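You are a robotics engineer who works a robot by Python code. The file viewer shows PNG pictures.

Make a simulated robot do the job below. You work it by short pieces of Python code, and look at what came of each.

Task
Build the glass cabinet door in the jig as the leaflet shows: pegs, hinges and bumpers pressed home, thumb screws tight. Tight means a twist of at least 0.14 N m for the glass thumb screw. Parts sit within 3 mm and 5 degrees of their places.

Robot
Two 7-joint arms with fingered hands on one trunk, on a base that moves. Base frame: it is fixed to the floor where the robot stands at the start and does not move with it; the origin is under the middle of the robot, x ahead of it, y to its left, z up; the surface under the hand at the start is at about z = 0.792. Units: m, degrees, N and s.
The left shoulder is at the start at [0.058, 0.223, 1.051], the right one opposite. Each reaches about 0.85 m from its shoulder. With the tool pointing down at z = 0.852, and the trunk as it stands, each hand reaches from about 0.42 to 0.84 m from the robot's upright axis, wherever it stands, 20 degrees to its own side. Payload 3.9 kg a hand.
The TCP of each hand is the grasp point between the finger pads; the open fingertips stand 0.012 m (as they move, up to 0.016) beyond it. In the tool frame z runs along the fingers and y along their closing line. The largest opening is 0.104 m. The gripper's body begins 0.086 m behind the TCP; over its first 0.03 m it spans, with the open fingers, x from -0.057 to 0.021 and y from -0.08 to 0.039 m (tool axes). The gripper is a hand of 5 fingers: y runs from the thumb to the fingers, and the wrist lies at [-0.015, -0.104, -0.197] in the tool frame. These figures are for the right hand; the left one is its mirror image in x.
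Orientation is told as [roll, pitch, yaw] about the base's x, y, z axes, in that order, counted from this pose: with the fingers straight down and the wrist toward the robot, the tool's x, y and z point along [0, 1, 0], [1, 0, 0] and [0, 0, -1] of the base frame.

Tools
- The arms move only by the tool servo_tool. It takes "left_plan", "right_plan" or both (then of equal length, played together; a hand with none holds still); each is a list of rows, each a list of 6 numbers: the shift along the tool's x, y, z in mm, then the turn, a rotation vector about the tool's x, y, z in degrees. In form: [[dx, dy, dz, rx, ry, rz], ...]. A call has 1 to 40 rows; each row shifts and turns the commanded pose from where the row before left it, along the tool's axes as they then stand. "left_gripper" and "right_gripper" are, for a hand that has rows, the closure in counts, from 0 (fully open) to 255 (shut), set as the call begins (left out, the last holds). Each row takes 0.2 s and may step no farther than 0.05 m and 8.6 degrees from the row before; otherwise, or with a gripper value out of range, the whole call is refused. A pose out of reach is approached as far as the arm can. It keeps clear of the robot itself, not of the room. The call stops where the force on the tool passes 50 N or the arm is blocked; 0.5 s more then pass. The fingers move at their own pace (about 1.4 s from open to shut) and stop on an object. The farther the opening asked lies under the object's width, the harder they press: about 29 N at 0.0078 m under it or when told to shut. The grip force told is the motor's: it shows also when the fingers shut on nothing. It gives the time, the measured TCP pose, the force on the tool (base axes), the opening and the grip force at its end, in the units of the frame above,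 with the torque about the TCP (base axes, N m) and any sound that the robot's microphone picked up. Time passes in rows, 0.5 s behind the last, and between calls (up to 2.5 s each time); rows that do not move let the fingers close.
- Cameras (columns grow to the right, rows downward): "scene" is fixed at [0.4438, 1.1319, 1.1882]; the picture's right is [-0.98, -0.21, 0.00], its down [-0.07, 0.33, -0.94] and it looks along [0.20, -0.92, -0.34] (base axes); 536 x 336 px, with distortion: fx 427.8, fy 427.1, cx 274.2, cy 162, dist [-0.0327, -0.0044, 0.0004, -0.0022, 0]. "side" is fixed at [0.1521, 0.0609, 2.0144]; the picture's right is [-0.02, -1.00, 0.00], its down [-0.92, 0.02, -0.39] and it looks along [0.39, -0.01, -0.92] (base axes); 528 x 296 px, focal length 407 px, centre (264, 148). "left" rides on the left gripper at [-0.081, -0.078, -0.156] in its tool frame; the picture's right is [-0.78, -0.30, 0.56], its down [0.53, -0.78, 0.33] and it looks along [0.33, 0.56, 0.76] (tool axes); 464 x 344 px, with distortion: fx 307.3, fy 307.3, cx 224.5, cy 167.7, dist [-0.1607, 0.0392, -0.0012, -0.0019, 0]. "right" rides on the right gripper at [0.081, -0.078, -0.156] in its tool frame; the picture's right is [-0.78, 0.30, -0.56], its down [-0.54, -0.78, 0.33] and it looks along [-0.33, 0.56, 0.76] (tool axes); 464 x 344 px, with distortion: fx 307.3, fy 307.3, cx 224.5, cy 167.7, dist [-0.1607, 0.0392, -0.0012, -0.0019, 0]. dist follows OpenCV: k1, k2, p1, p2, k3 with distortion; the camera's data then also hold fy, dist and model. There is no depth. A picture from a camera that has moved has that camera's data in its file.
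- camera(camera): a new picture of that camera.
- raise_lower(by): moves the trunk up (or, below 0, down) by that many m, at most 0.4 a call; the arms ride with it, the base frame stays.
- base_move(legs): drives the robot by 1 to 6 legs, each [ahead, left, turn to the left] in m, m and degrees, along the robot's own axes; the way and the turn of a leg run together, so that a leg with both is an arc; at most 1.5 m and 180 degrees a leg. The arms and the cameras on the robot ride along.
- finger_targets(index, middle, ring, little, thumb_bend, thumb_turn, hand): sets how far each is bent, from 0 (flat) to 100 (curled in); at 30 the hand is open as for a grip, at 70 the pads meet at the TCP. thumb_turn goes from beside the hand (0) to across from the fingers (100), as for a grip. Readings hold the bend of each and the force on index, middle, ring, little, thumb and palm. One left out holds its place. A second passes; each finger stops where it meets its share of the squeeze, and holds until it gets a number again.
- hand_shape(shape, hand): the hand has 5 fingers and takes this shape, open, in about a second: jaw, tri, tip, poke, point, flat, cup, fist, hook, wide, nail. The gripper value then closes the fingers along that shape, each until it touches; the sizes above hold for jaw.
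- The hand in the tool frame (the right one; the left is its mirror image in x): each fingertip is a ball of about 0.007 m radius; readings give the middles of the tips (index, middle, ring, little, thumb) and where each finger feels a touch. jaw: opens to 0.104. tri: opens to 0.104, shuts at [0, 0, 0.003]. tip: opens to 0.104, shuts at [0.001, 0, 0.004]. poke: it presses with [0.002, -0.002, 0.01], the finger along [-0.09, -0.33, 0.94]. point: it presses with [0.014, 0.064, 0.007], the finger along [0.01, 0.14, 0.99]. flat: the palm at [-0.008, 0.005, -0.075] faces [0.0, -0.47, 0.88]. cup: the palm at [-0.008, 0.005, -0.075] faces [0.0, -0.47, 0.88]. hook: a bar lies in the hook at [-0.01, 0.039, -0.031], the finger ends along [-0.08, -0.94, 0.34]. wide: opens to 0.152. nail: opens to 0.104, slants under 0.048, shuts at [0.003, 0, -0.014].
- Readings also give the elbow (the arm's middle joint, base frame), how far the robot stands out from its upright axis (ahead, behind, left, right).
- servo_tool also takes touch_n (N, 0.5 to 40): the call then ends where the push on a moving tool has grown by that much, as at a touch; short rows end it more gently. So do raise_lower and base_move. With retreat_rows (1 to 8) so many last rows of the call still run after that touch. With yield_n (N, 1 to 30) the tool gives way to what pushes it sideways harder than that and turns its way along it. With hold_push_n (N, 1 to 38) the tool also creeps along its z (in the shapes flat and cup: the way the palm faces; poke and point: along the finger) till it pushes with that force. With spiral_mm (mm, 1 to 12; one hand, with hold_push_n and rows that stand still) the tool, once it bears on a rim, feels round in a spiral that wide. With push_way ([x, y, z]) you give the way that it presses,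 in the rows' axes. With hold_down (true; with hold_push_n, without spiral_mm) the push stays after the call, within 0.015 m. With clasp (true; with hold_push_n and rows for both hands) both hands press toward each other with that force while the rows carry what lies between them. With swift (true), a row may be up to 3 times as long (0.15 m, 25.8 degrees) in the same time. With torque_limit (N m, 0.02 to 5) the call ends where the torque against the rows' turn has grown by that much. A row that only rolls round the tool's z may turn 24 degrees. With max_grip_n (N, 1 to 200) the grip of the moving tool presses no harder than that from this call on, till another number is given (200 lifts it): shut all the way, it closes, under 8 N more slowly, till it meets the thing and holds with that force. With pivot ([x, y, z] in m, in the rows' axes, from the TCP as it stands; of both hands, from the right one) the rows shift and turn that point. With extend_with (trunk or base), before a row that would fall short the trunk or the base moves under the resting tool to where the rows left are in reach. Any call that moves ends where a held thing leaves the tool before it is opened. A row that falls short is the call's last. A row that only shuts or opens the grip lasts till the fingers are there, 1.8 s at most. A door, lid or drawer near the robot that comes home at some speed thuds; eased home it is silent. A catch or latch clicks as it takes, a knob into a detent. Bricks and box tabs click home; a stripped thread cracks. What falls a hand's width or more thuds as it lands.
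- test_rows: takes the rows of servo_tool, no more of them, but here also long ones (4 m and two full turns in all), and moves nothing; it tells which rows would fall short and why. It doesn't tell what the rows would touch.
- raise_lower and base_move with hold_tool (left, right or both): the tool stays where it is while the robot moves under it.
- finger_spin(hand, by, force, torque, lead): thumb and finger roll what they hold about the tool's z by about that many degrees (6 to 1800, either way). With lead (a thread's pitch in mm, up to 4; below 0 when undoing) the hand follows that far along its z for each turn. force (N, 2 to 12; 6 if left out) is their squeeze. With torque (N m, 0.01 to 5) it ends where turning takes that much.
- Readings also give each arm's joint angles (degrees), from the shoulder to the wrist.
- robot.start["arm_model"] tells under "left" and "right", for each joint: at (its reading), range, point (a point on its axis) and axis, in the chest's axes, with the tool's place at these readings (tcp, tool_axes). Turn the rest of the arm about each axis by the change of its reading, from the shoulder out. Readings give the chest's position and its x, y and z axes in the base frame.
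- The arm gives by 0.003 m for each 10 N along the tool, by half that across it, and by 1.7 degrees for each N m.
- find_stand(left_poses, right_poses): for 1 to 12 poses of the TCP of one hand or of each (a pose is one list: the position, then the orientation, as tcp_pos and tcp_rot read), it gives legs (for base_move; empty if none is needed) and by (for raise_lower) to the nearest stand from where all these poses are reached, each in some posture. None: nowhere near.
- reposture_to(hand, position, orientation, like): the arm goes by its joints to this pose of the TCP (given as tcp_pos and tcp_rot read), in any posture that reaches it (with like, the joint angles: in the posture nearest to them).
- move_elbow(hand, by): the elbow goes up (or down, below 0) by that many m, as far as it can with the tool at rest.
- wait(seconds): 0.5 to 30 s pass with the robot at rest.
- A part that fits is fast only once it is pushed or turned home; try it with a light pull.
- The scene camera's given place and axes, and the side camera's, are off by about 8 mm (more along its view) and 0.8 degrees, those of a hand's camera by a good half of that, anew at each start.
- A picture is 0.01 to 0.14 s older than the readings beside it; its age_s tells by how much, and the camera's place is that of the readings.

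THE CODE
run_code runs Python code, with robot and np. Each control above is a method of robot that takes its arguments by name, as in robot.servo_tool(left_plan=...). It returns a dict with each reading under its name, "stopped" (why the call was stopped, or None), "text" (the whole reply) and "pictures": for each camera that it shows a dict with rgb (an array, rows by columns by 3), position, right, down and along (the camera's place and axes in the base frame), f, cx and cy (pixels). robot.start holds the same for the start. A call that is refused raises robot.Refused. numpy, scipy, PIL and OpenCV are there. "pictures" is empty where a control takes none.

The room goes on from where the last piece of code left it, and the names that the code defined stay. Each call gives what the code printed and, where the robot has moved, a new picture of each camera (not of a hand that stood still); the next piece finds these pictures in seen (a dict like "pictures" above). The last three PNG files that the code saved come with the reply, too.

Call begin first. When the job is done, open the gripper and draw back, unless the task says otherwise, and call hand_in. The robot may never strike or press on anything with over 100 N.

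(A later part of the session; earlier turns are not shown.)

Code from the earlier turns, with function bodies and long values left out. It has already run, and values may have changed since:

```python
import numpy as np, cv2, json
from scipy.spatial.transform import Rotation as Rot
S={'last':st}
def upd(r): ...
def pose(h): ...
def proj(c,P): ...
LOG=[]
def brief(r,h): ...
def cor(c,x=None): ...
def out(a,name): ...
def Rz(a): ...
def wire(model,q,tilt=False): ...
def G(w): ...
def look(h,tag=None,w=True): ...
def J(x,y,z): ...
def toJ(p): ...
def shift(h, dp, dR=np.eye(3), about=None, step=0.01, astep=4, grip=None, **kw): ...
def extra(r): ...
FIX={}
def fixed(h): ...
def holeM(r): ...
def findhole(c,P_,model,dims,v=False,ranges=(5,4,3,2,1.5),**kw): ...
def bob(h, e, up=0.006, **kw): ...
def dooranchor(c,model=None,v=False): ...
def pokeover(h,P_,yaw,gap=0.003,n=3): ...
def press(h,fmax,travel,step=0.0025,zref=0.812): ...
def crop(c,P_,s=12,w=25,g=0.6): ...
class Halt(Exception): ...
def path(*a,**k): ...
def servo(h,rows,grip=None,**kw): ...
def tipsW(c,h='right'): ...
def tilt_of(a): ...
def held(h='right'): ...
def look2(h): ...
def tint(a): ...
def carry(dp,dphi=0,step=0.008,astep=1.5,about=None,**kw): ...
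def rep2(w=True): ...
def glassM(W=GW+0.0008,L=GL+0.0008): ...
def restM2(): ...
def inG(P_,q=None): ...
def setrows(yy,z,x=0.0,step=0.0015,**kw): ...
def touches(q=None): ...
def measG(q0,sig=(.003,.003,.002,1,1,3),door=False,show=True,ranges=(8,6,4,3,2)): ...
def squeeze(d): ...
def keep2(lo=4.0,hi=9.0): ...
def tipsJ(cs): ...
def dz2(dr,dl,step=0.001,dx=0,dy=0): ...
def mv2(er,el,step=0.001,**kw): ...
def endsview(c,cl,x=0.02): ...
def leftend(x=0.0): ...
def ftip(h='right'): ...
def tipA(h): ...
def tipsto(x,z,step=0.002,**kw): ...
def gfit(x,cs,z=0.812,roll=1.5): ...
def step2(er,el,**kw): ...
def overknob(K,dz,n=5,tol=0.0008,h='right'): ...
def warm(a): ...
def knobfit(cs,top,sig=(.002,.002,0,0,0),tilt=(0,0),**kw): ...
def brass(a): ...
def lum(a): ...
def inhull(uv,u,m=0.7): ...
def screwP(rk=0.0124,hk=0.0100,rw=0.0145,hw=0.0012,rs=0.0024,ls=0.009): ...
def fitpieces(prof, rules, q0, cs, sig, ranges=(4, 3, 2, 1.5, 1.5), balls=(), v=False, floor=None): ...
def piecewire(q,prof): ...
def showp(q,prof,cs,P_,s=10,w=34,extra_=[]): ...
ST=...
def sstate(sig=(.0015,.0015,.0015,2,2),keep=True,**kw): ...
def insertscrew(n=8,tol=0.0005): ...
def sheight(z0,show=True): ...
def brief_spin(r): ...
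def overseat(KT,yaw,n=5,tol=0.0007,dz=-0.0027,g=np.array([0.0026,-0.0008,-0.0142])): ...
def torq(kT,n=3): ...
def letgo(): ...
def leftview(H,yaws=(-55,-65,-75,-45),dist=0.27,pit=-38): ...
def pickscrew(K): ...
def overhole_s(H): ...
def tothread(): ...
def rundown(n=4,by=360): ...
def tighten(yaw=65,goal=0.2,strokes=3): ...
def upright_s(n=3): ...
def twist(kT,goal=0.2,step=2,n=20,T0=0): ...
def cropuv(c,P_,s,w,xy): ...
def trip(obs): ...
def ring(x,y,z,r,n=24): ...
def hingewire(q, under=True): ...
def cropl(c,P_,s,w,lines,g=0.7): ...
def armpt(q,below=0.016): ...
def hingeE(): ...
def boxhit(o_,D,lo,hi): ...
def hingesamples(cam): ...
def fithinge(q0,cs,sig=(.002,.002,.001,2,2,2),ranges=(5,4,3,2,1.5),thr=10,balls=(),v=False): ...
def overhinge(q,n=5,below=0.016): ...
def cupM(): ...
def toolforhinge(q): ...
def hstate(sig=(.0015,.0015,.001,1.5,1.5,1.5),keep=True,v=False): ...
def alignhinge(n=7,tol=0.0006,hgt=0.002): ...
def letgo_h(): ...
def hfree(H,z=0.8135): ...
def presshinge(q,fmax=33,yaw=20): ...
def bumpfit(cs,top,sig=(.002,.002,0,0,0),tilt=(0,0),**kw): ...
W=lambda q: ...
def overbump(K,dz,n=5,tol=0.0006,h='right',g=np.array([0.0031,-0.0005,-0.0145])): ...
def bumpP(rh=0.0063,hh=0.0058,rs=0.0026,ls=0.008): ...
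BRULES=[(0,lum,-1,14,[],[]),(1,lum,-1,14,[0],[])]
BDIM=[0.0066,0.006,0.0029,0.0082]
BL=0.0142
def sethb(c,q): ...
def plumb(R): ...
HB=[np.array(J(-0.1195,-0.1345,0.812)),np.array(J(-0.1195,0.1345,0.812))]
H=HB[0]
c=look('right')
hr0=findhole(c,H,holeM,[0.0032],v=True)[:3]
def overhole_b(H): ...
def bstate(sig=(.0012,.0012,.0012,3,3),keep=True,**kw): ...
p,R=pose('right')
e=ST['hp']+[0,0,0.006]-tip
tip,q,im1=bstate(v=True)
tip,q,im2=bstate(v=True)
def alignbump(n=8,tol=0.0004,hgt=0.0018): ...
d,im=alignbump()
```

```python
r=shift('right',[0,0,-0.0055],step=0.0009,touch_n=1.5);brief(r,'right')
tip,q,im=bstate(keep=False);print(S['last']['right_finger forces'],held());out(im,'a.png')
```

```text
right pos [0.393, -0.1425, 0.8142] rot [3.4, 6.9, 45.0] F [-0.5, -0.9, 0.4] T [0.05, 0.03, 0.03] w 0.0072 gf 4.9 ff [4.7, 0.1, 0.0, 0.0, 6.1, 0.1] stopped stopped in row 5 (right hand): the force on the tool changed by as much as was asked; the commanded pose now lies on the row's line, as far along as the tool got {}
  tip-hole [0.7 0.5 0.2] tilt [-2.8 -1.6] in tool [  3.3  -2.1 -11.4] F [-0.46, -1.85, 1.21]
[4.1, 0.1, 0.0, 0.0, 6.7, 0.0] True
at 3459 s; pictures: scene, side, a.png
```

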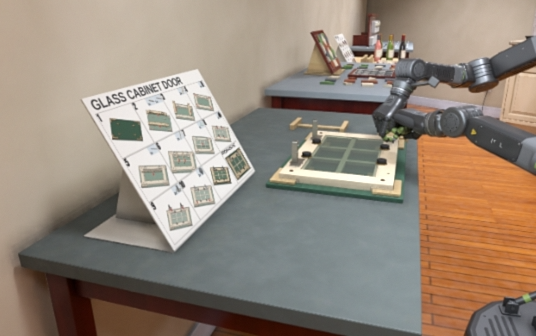

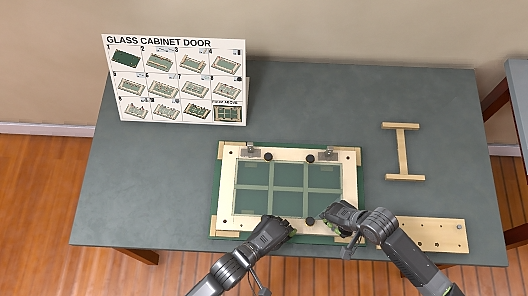

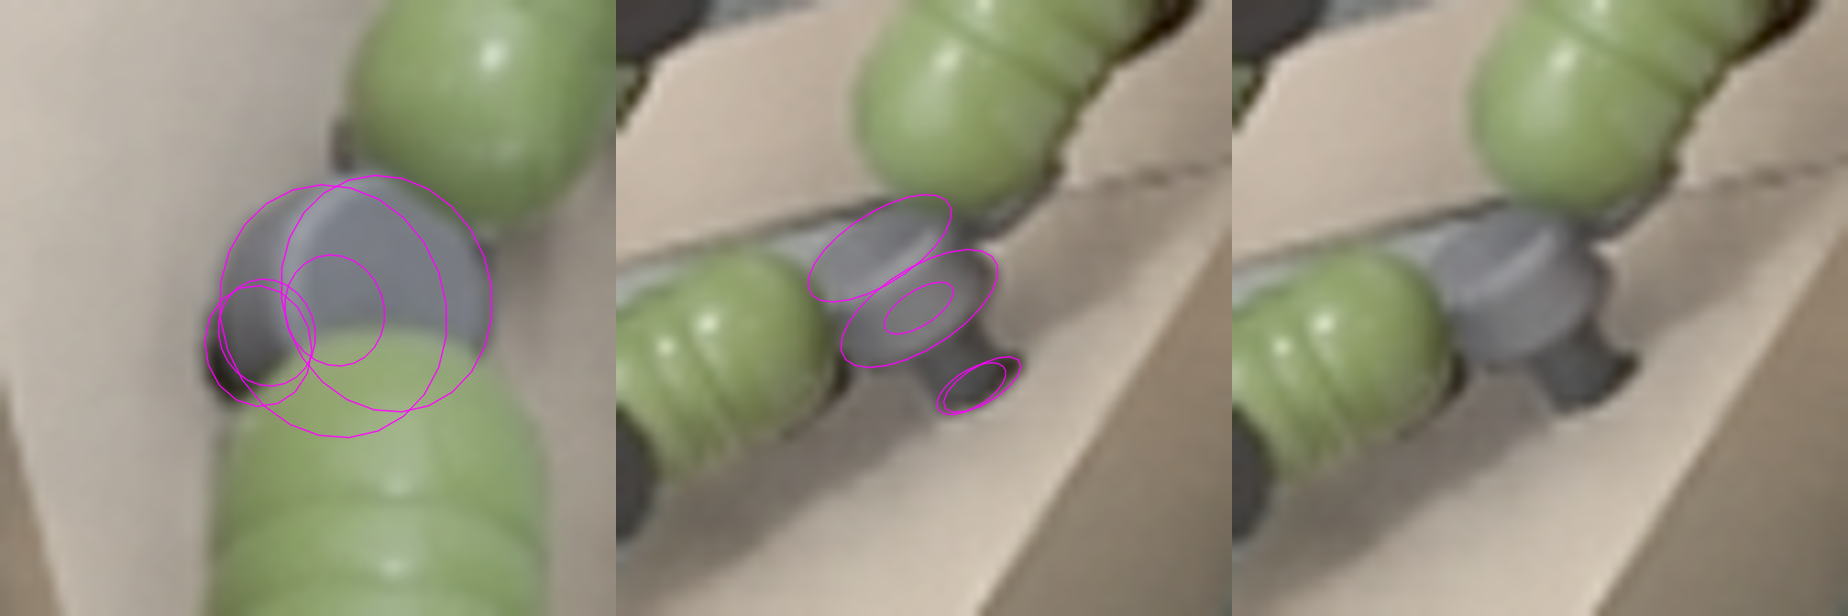

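```python
ims=[]
for i in range(3):
    d=tip-ST['hp']
    r=shift('right',[-d[0]*0.9,-d[1]*0.9-0.0002*(i==0),-0.0006],step=0.0006);print(extra(r))
    tip,q,im=bstate(keep=False);print(S['last']['right_finger forces'],held(),pose('right')[0]);ims.append(im)
    if not held() or S['last']['right_mean force'][2]>2.2 or tip[2]<0.8105: break
out(np.vstack(ims),'a.png')
```

```text
{}
  tip-hole [ 0.2 -0.1 -0.4] tilt [-2.5 -2.3] in tool [  3.1  -1.8 -11.2] F [1.64, 0.53, 0.17]
[5.6, 0.0, 0.0, 0.0, 4.2, 0.0] True [ 0.3921 -0.1441  0.8131]
{}
  tip-hole [ 0.9 -1.8 -1.4] tilt [-1.9 -2.9] in tool [  2.7  -1.2 -11. ] F [0.89, -0.34, 0.73]
[5.3, 0.1, 0.1, 0.0, 4.5, 0.0] True [ 0.3927 -0.1442  0.8136]
{}
  tip-hole [-0.9  0.9 -1.7] tilt [-2.6 -2.7] in tool [  2.5  -2.5 -11.3] F [1.2, -0.59, 0.7]
[4.3, 0.0, 0.0, 0.1, 4.5, 0.0] True [ 0.3909 -0.142   0.8129]
at 3463 s; pictures: scene, side, a.png
```

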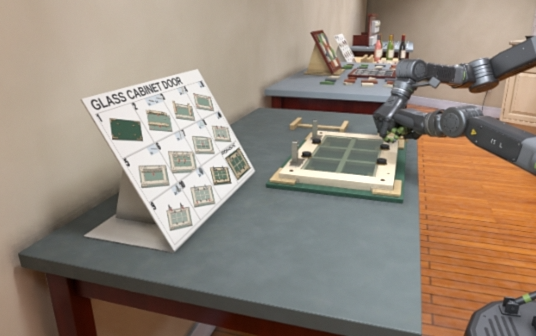

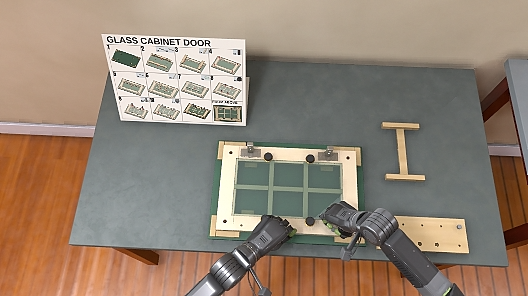

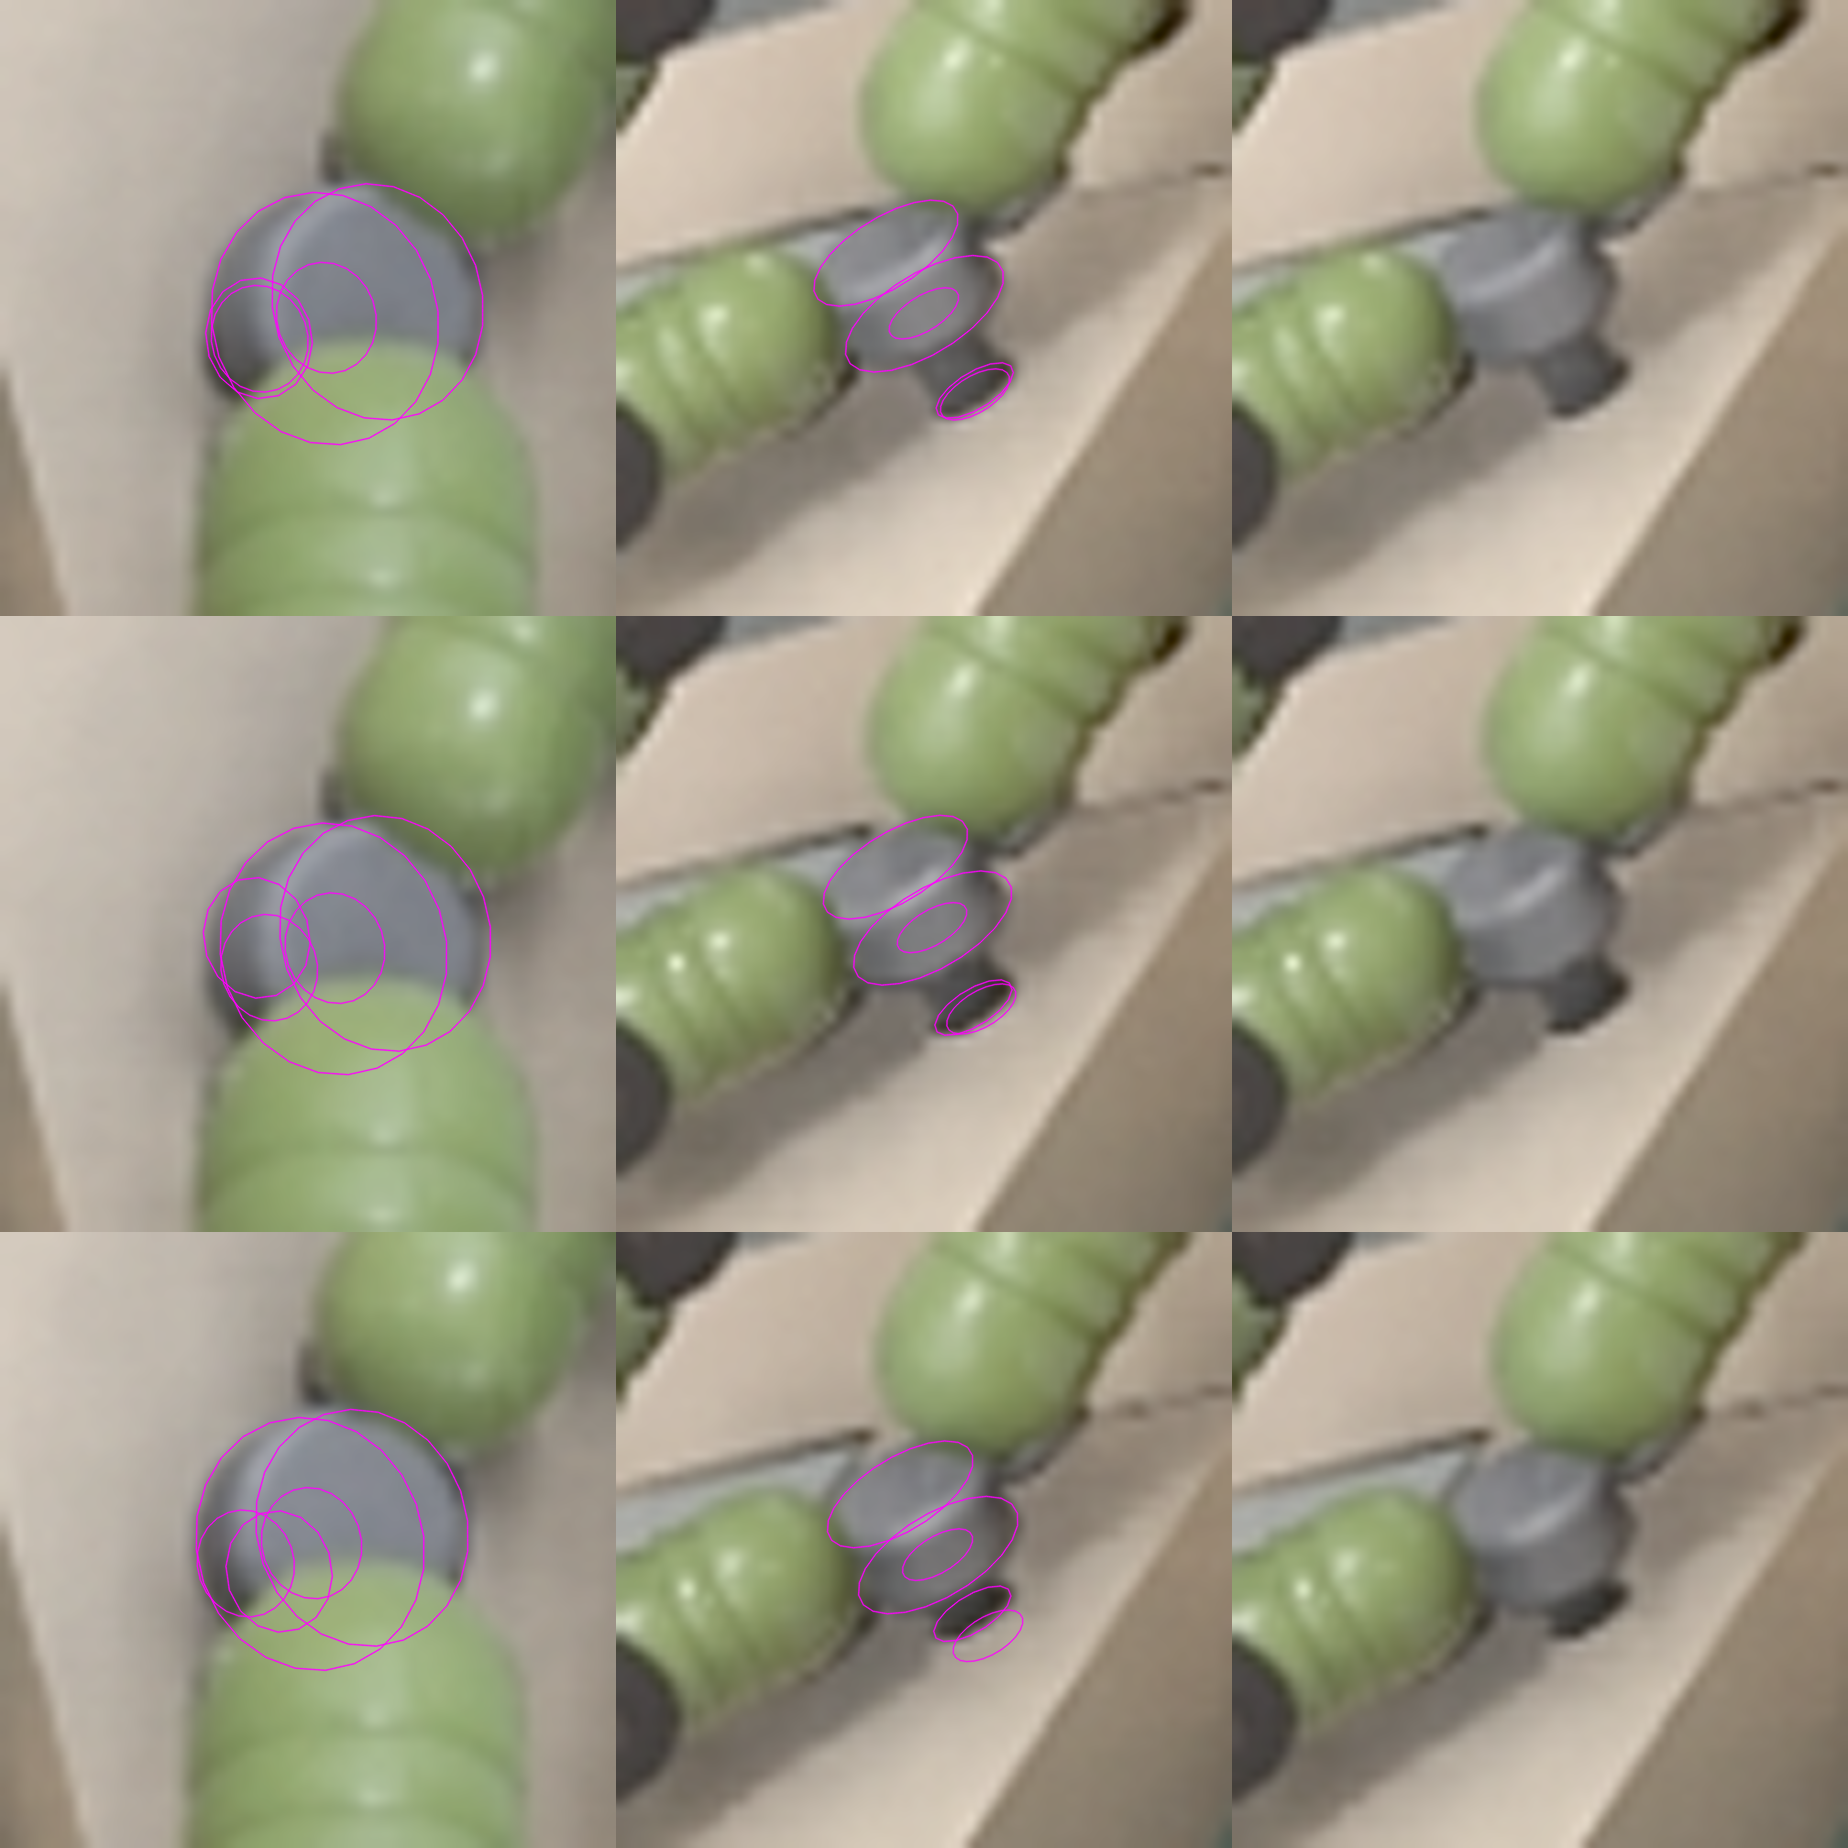

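```python
def bstate2():
    c=look('right');dooranchor(c);cl=fixed('left');dooranchor(cl);cl['position']=cl['position']+ST['dl']
    top=c['tp']+c['tR']@ST['topT'];hp=ST['hp']
    for k in range(2):
        a=top-(hp-[0,0,0.001]);a/=np.linalg.norm(a)
        q=fitpieces(bumpP,BRULES[:1],np.r_[top,tilt_of(a),BDIM],[c,cl],[.001,.001,.001,1.5,1.5]+[0]*4,balls=[(t_,0.0088) for t_ in tipsW(c)]+[(hp,0.0036)],floor=0.8125);top=q[:3]
    print('  top-hole',((top-hp)*1000).round(1),'tilt',q[3:5].round(1),'in tool',(c['tR'].T@(top-c['tp'])*1000).round(1),'F',S['last']['right_mean force'],S['last']['right_finger forces'][::4])
    m=(top+hp)/2
    return top-hp,np.hstack([showp(q,bumpP,[c,cl],m,11,28,wire(holeM,np.r_[hp,0,0.0032])),crop(cl,m,11,28,0.7)])
d,im1=bstate2()
r=shift('right',[-d[0]*0.6,-d[1]*0.6,-0.001],step=0.0006);print(extra(r))
d,im2=bstate2()
out(np.vstack([im1,im2]),'a.png')
```

```text
top-hole [-1.8  1.9 12.4] tilt [-7.9 -7.5] in tool [  3.   -2.2 -11.2] F [0.76, -0.39, 0.48] [4.2, 4.5]
{}
  top-hole [-1.2 -1.3 11.5] tilt [ 5.  -4.8] in tool [  2.6  -3.  -11.9] F [-0.03, 0.09, -0.22] [4.0, 4.0]
at 3465 s; pictures: scene, side, a.png
```

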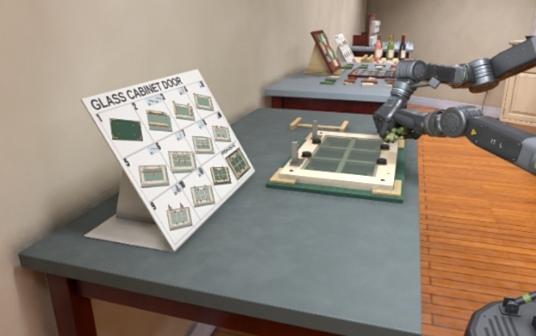

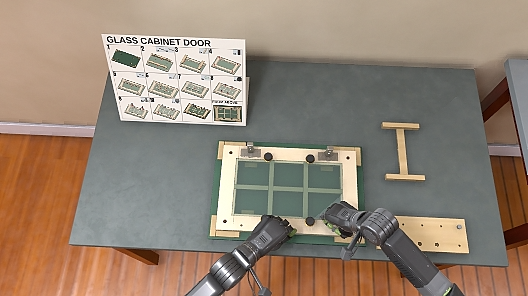

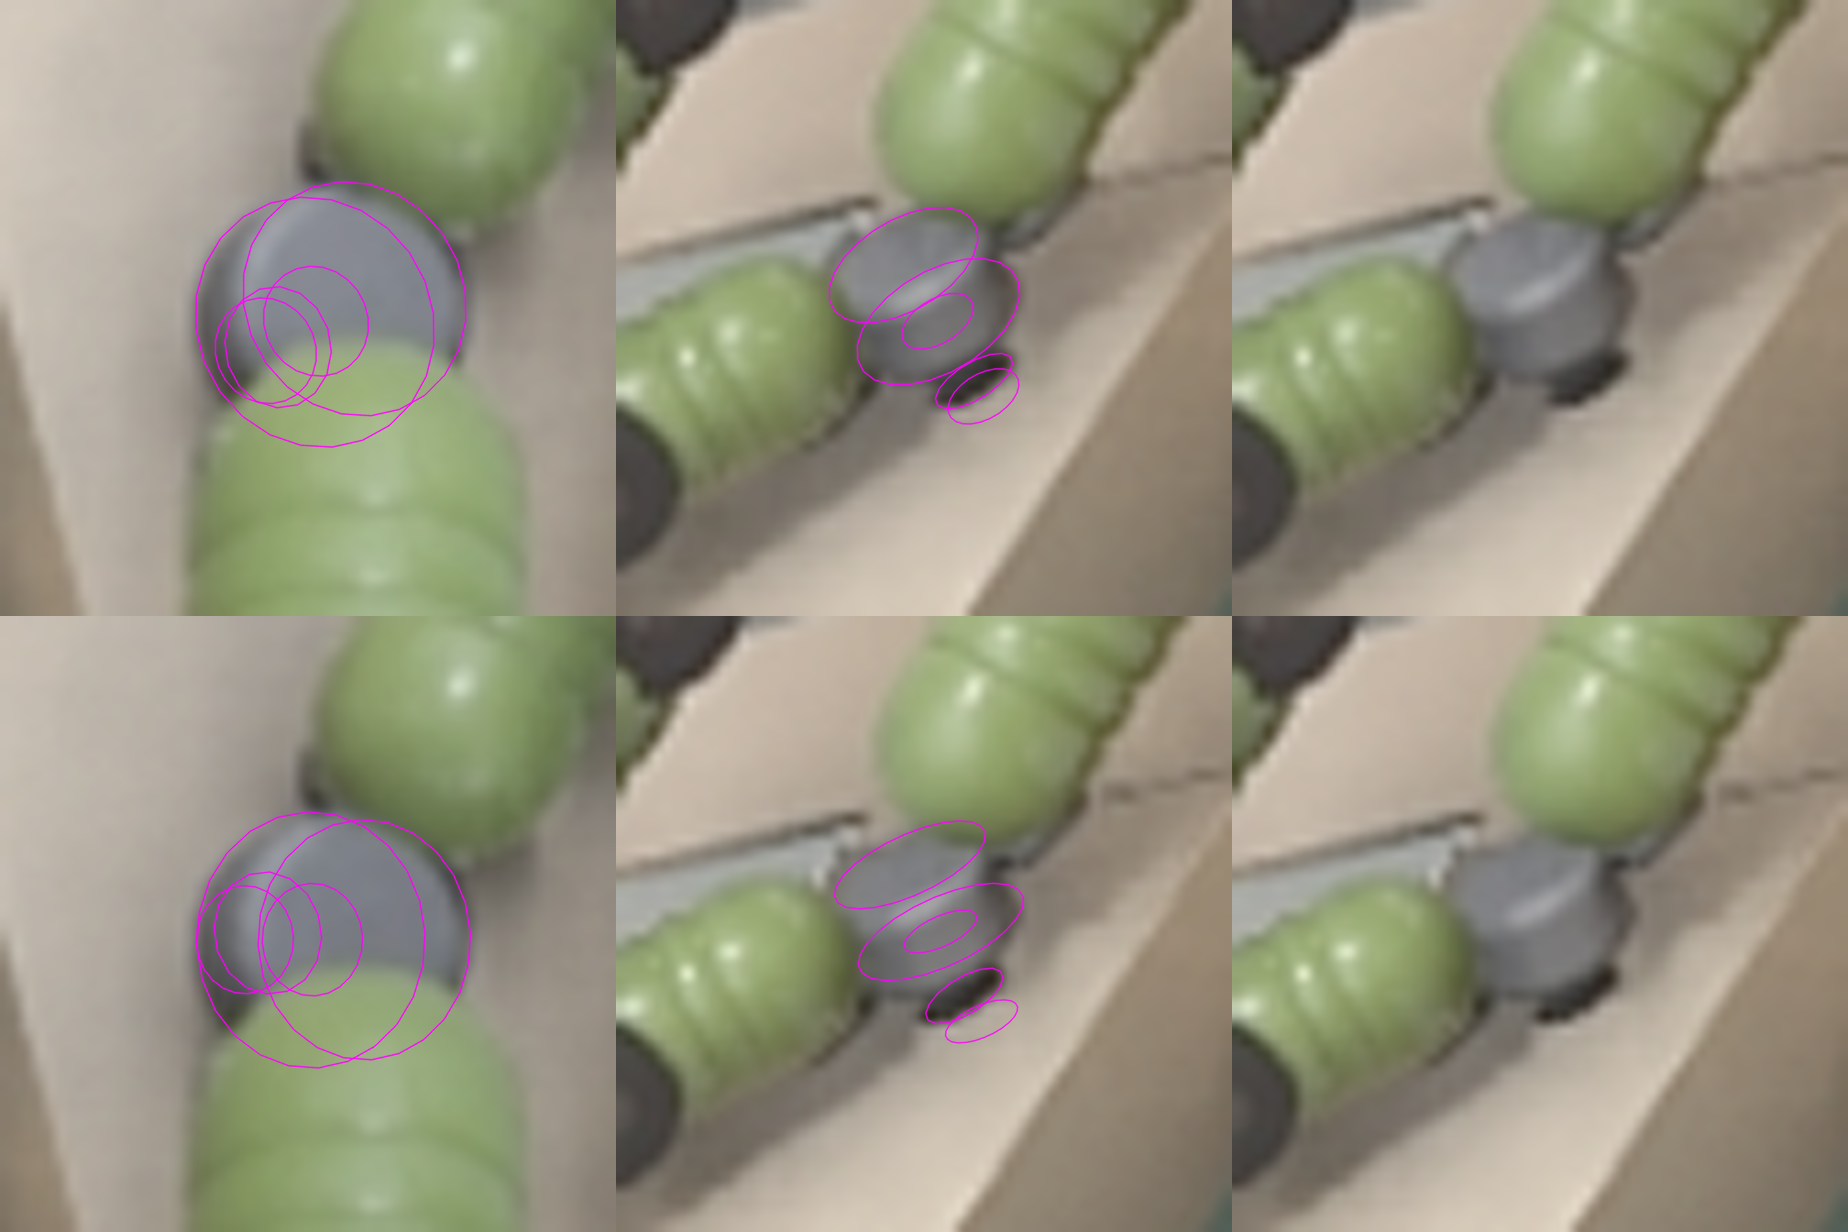

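```python
ims=[]
for i in range(3):
    r=shift('right',[0.0005*(i<2),-0.0004*(i<2),-0.0012],step=0.0006);print(extra(r),pose('right')[0])
    d,im=bstate2();ims.append(im)
    F=np.array(S['last']['right_mean force'])
    if not held() or np.linalg.norm(F)>2.6: break
out(np.vstack(ims),'a.png')
```

```text
{} [ 0.3927 -0.1454  0.8096]
  top-hole [ 0.3 -0.6  9.3] tilt [2.5 1.1] in tool [  2.4  -2.2 -11.1] F [-0.37, -0.07, -0.04] [3.7, 4.3]
{} [ 0.3936 -0.1449  0.808 ]
  top-hole [ 1.  -0.5  8.3] tilt [2.5 5.3] in tool [  2.6  -2.1 -11.1] F [-0.74, -0.08, 0.58] [3.5, 4.5]
{} [ 0.3931 -0.1433  0.8068]
  top-hole [ 0.8 -0.3  6.8] tilt [1.5 4.5] in tool [  2.4  -2.  -10.8] F [0.03, -0.39, 0.39] [3.7, 4.5]
at 3469 s; pictures: scene, right, side, a.png
```

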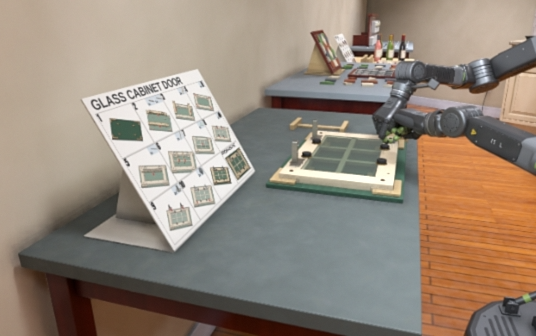

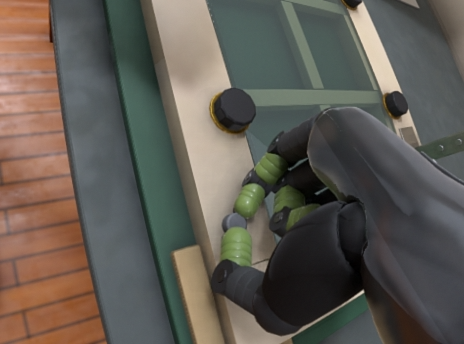

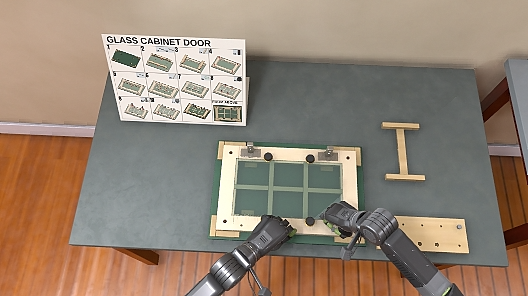

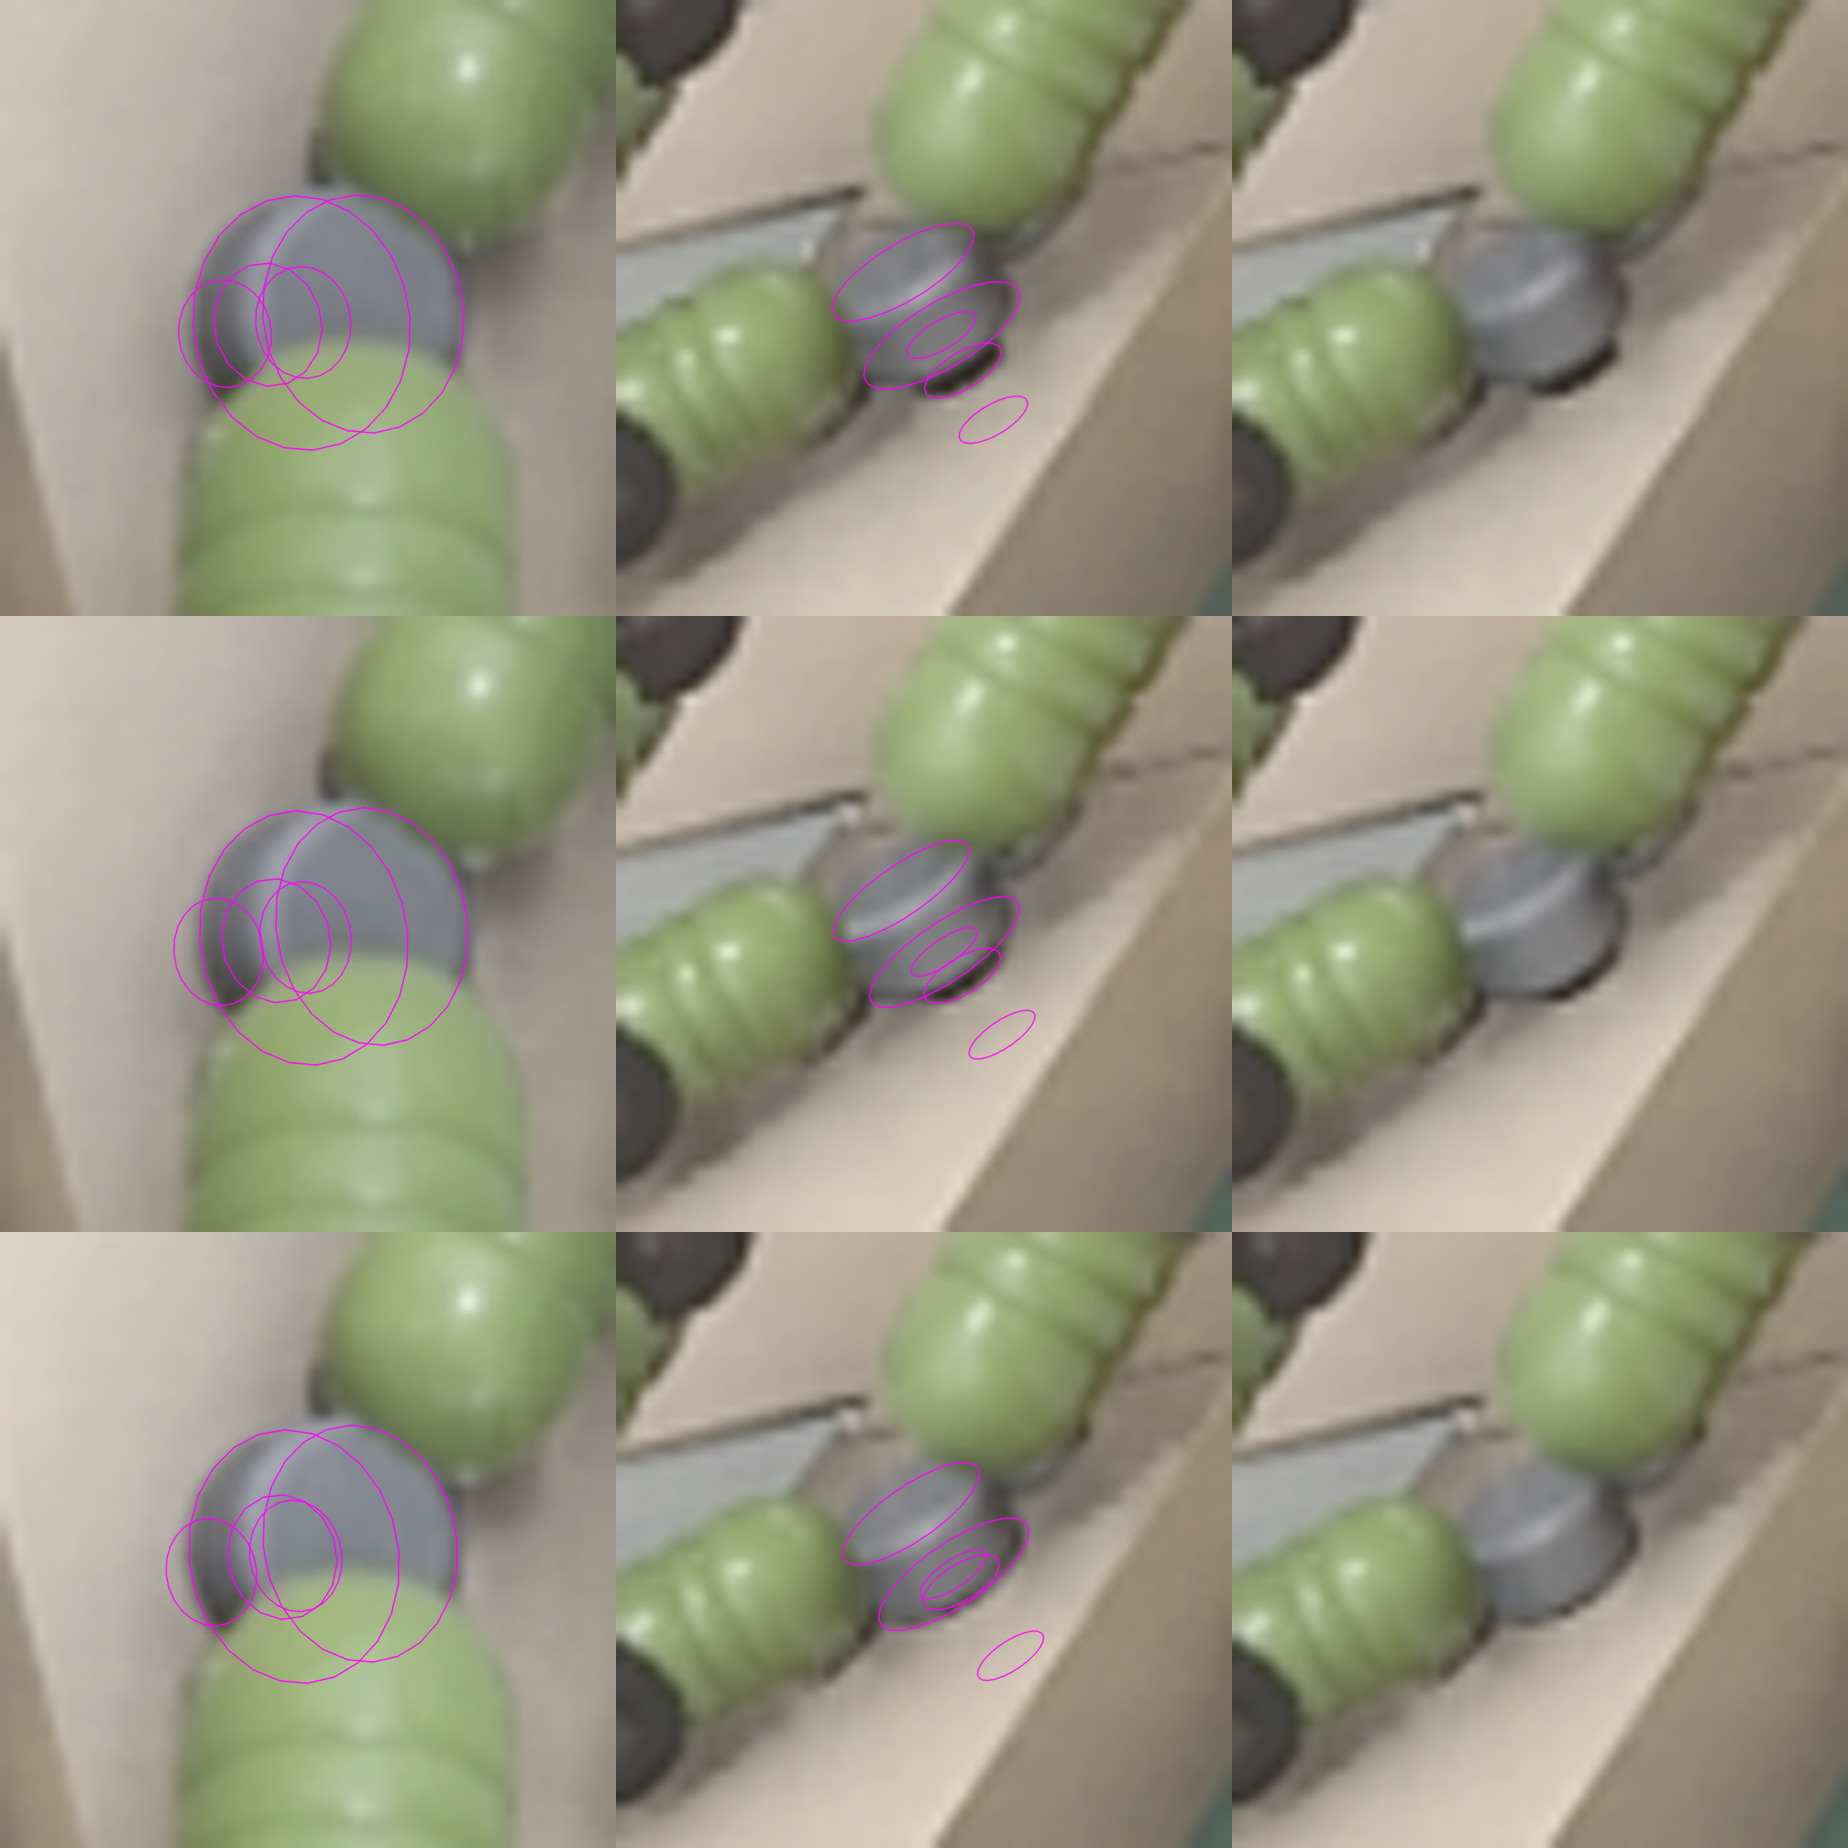

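```python
def letgo_b():
    r=servo('right',[[0]*6]*2,G(0.022));print(extra(r));upd(robot.wait(seconds=0.6));shift('right',[0,0,0.010],step=0.003);shift('right',[0,0,0.025],step=0.008)
def bfree(z=0.8185):
    c,cl=look2('right');cl['position']=cl['position']+ST['dl'];hp=ST['hp']
    q=fitpieces(bumpP,BRULES[:1],np.r_[hp[:2],z,0,0,BDIM],[cl],[.0001,.0001,.002,1,1]+[0]*4,balls=[(t_,0.0088) for t_ in tipsW(c)])
    print('  top over stile %.1f'%((q[2]-0.812)*1000),q[3:5].round(1))
    return q,np.hstack([showp(q,lambda *a:bumpP(*a)[:1],[c,cl],q[:3],14,22),crop(cl,q[:3],14,22,0.7)])
letgo_b();q,im=bfree();out(im,'a.png')
```

```text
{}
  top over stile 7.4 [-0.2 -0.3]
at 3474 s; pictures: scene, right, side, a.png
```

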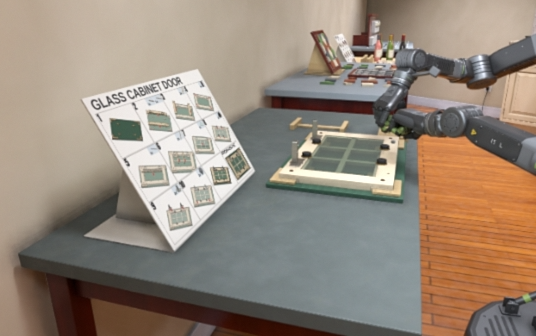

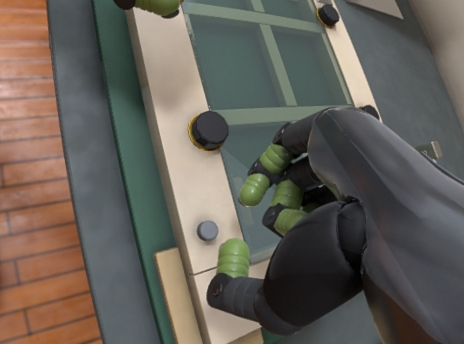

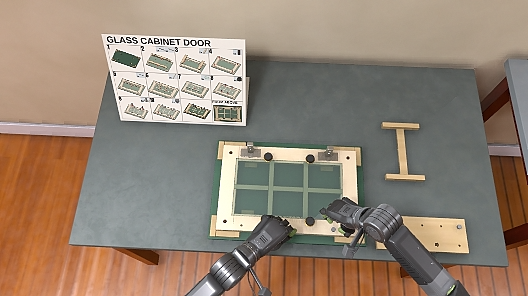

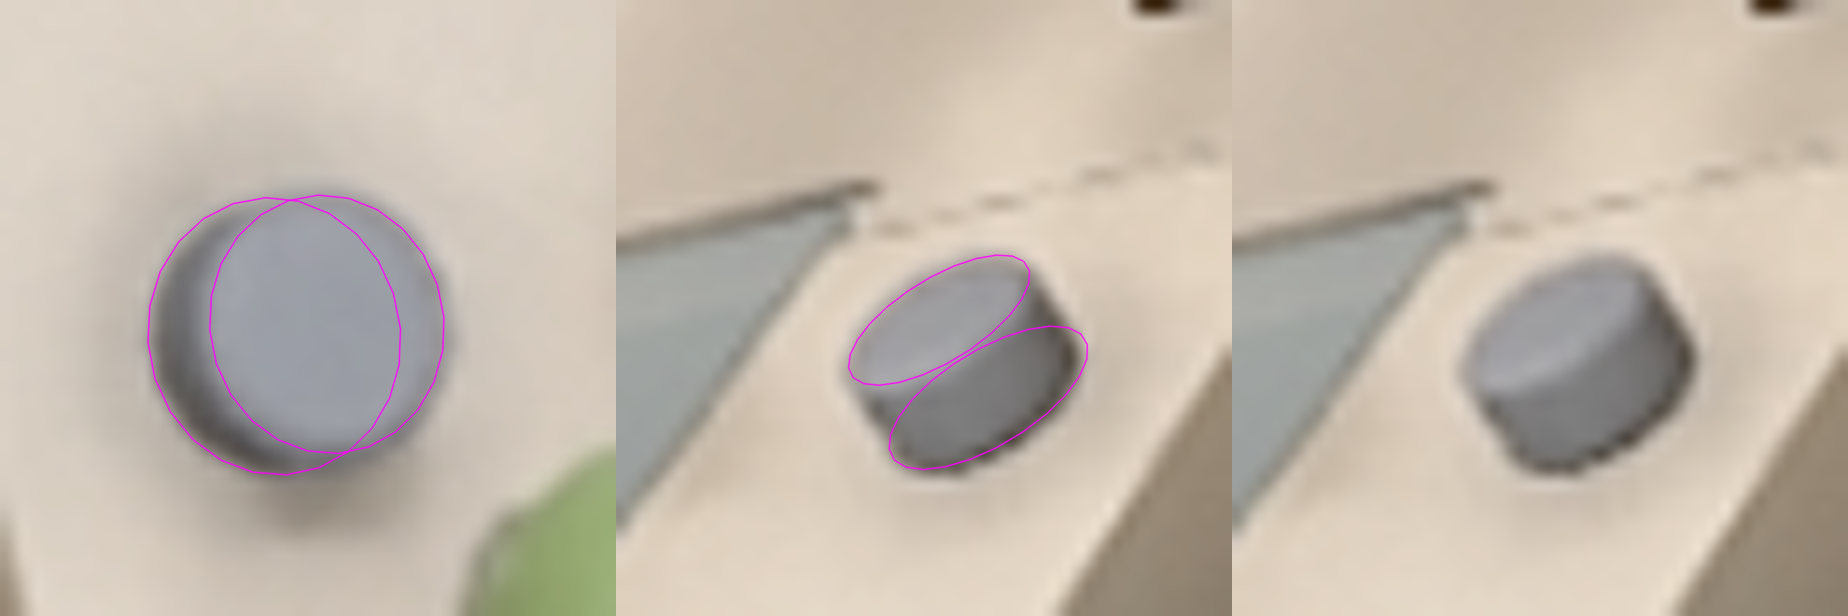

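```python
upd(robot.hand_shape(shape='poke',hand='right'))
top=np.r_[ST['hp'][:2],q[2]]
pokeover('right',top,25,gap=0.003);press('right',24,0.022,zref=0.818)
shift('right',[0,0,0.016],step=0.003);shift('right',[0,0,0.02],step=0.01)
q,im=bfree();out(im,'a.png')
```

```text
finger off [ 0.5 -0.3  0.5]
  HEARD snap
  press 1.3mm/0N 0.9mm/5N{'heard': 'snap'} 2.2mm/6N -0.7mm/9N -1.2mm/11N -0.5mm/14N -0.7mm/18N -1.7mm/21N at [-117.5 -132.3] [-2.01, -1.66, 20.95]
  top over stile 7.5 [-0.3 -0.1]
at 3493 s; pictures: scene, right, side, a.png
```

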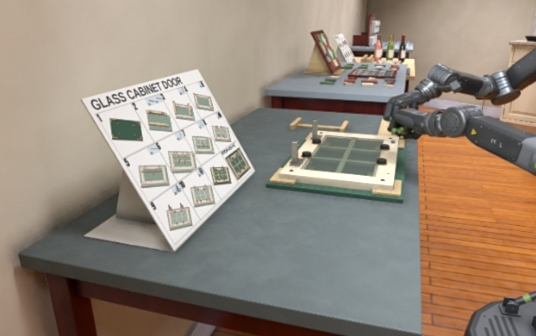

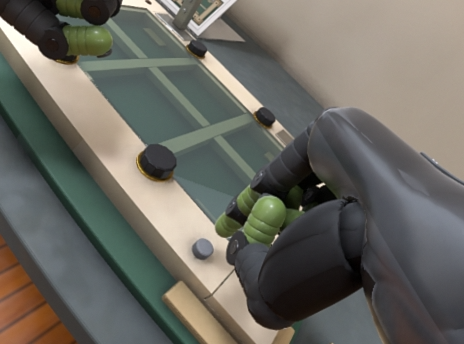

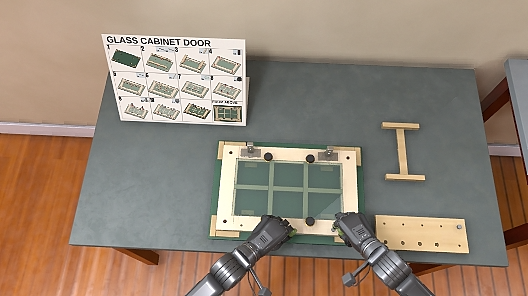

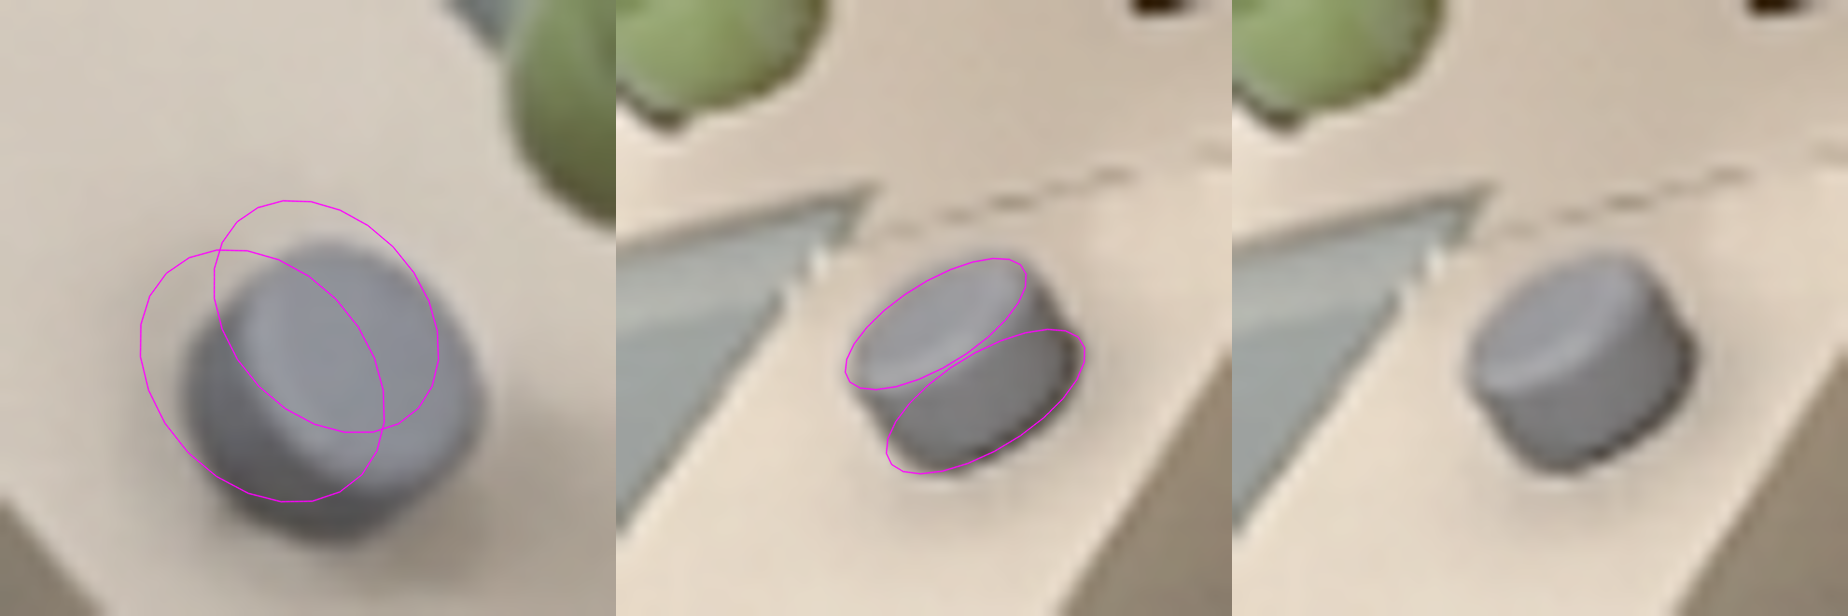

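```python
n=len(LOG);print(n,type(LOG),[k for k in LOG[n-1].keys()])
Ls=[i for i in range(n-60,n) if np.linalg.norm(np.array(LOG[i]['position'])-FIX['left'][0])<0.006];print(Ls)
def gray(i): return np.asarray(LOG[i]['rgb']).astype(np.float32).mean(2)
uv=proj(cor(LOG[Ls[1]]),ST['hp']);print(uv)
x0,y0=int(uv[0])-30,int(uv[1])-40
tiles=[cv2.resize(np.asarray(LOG[i]['rgb'])[y0:y0+70,x0:x0+70],None,fx=9,fy=9,interpolation=cv2.INTER_CUBIC) for i in (Ls[1],Ls[-2],Ls[-1])]
mix=((tiles[0].astype(float)+tiles[2])/2).astype(np.uint8)
out(np.vstack([np.hstack(tiles[:2]),np.hstack([tiles[2],mix])]),'a.png')
```

```text
1391 <class 'list'> ['position', 'right', 'down', 'along', 'f', 'cx', 'cy', 'fy', 'dist', 'model', 'age_s', 'rgb', 'cam', 'tp', 'tR', 'tips', 'tag', 'id', 'tp_read', 'tR_read', 'fused']
[1354, 1355, 1358, 1360, 1362, 1364, 1366, 1368, 1370, 1372, 1374, 1376, 1378, 1380, 1382, 1384, 1386, 1390]
[345.7486 134.2486]
at 3493 s; pictures: a.png
```

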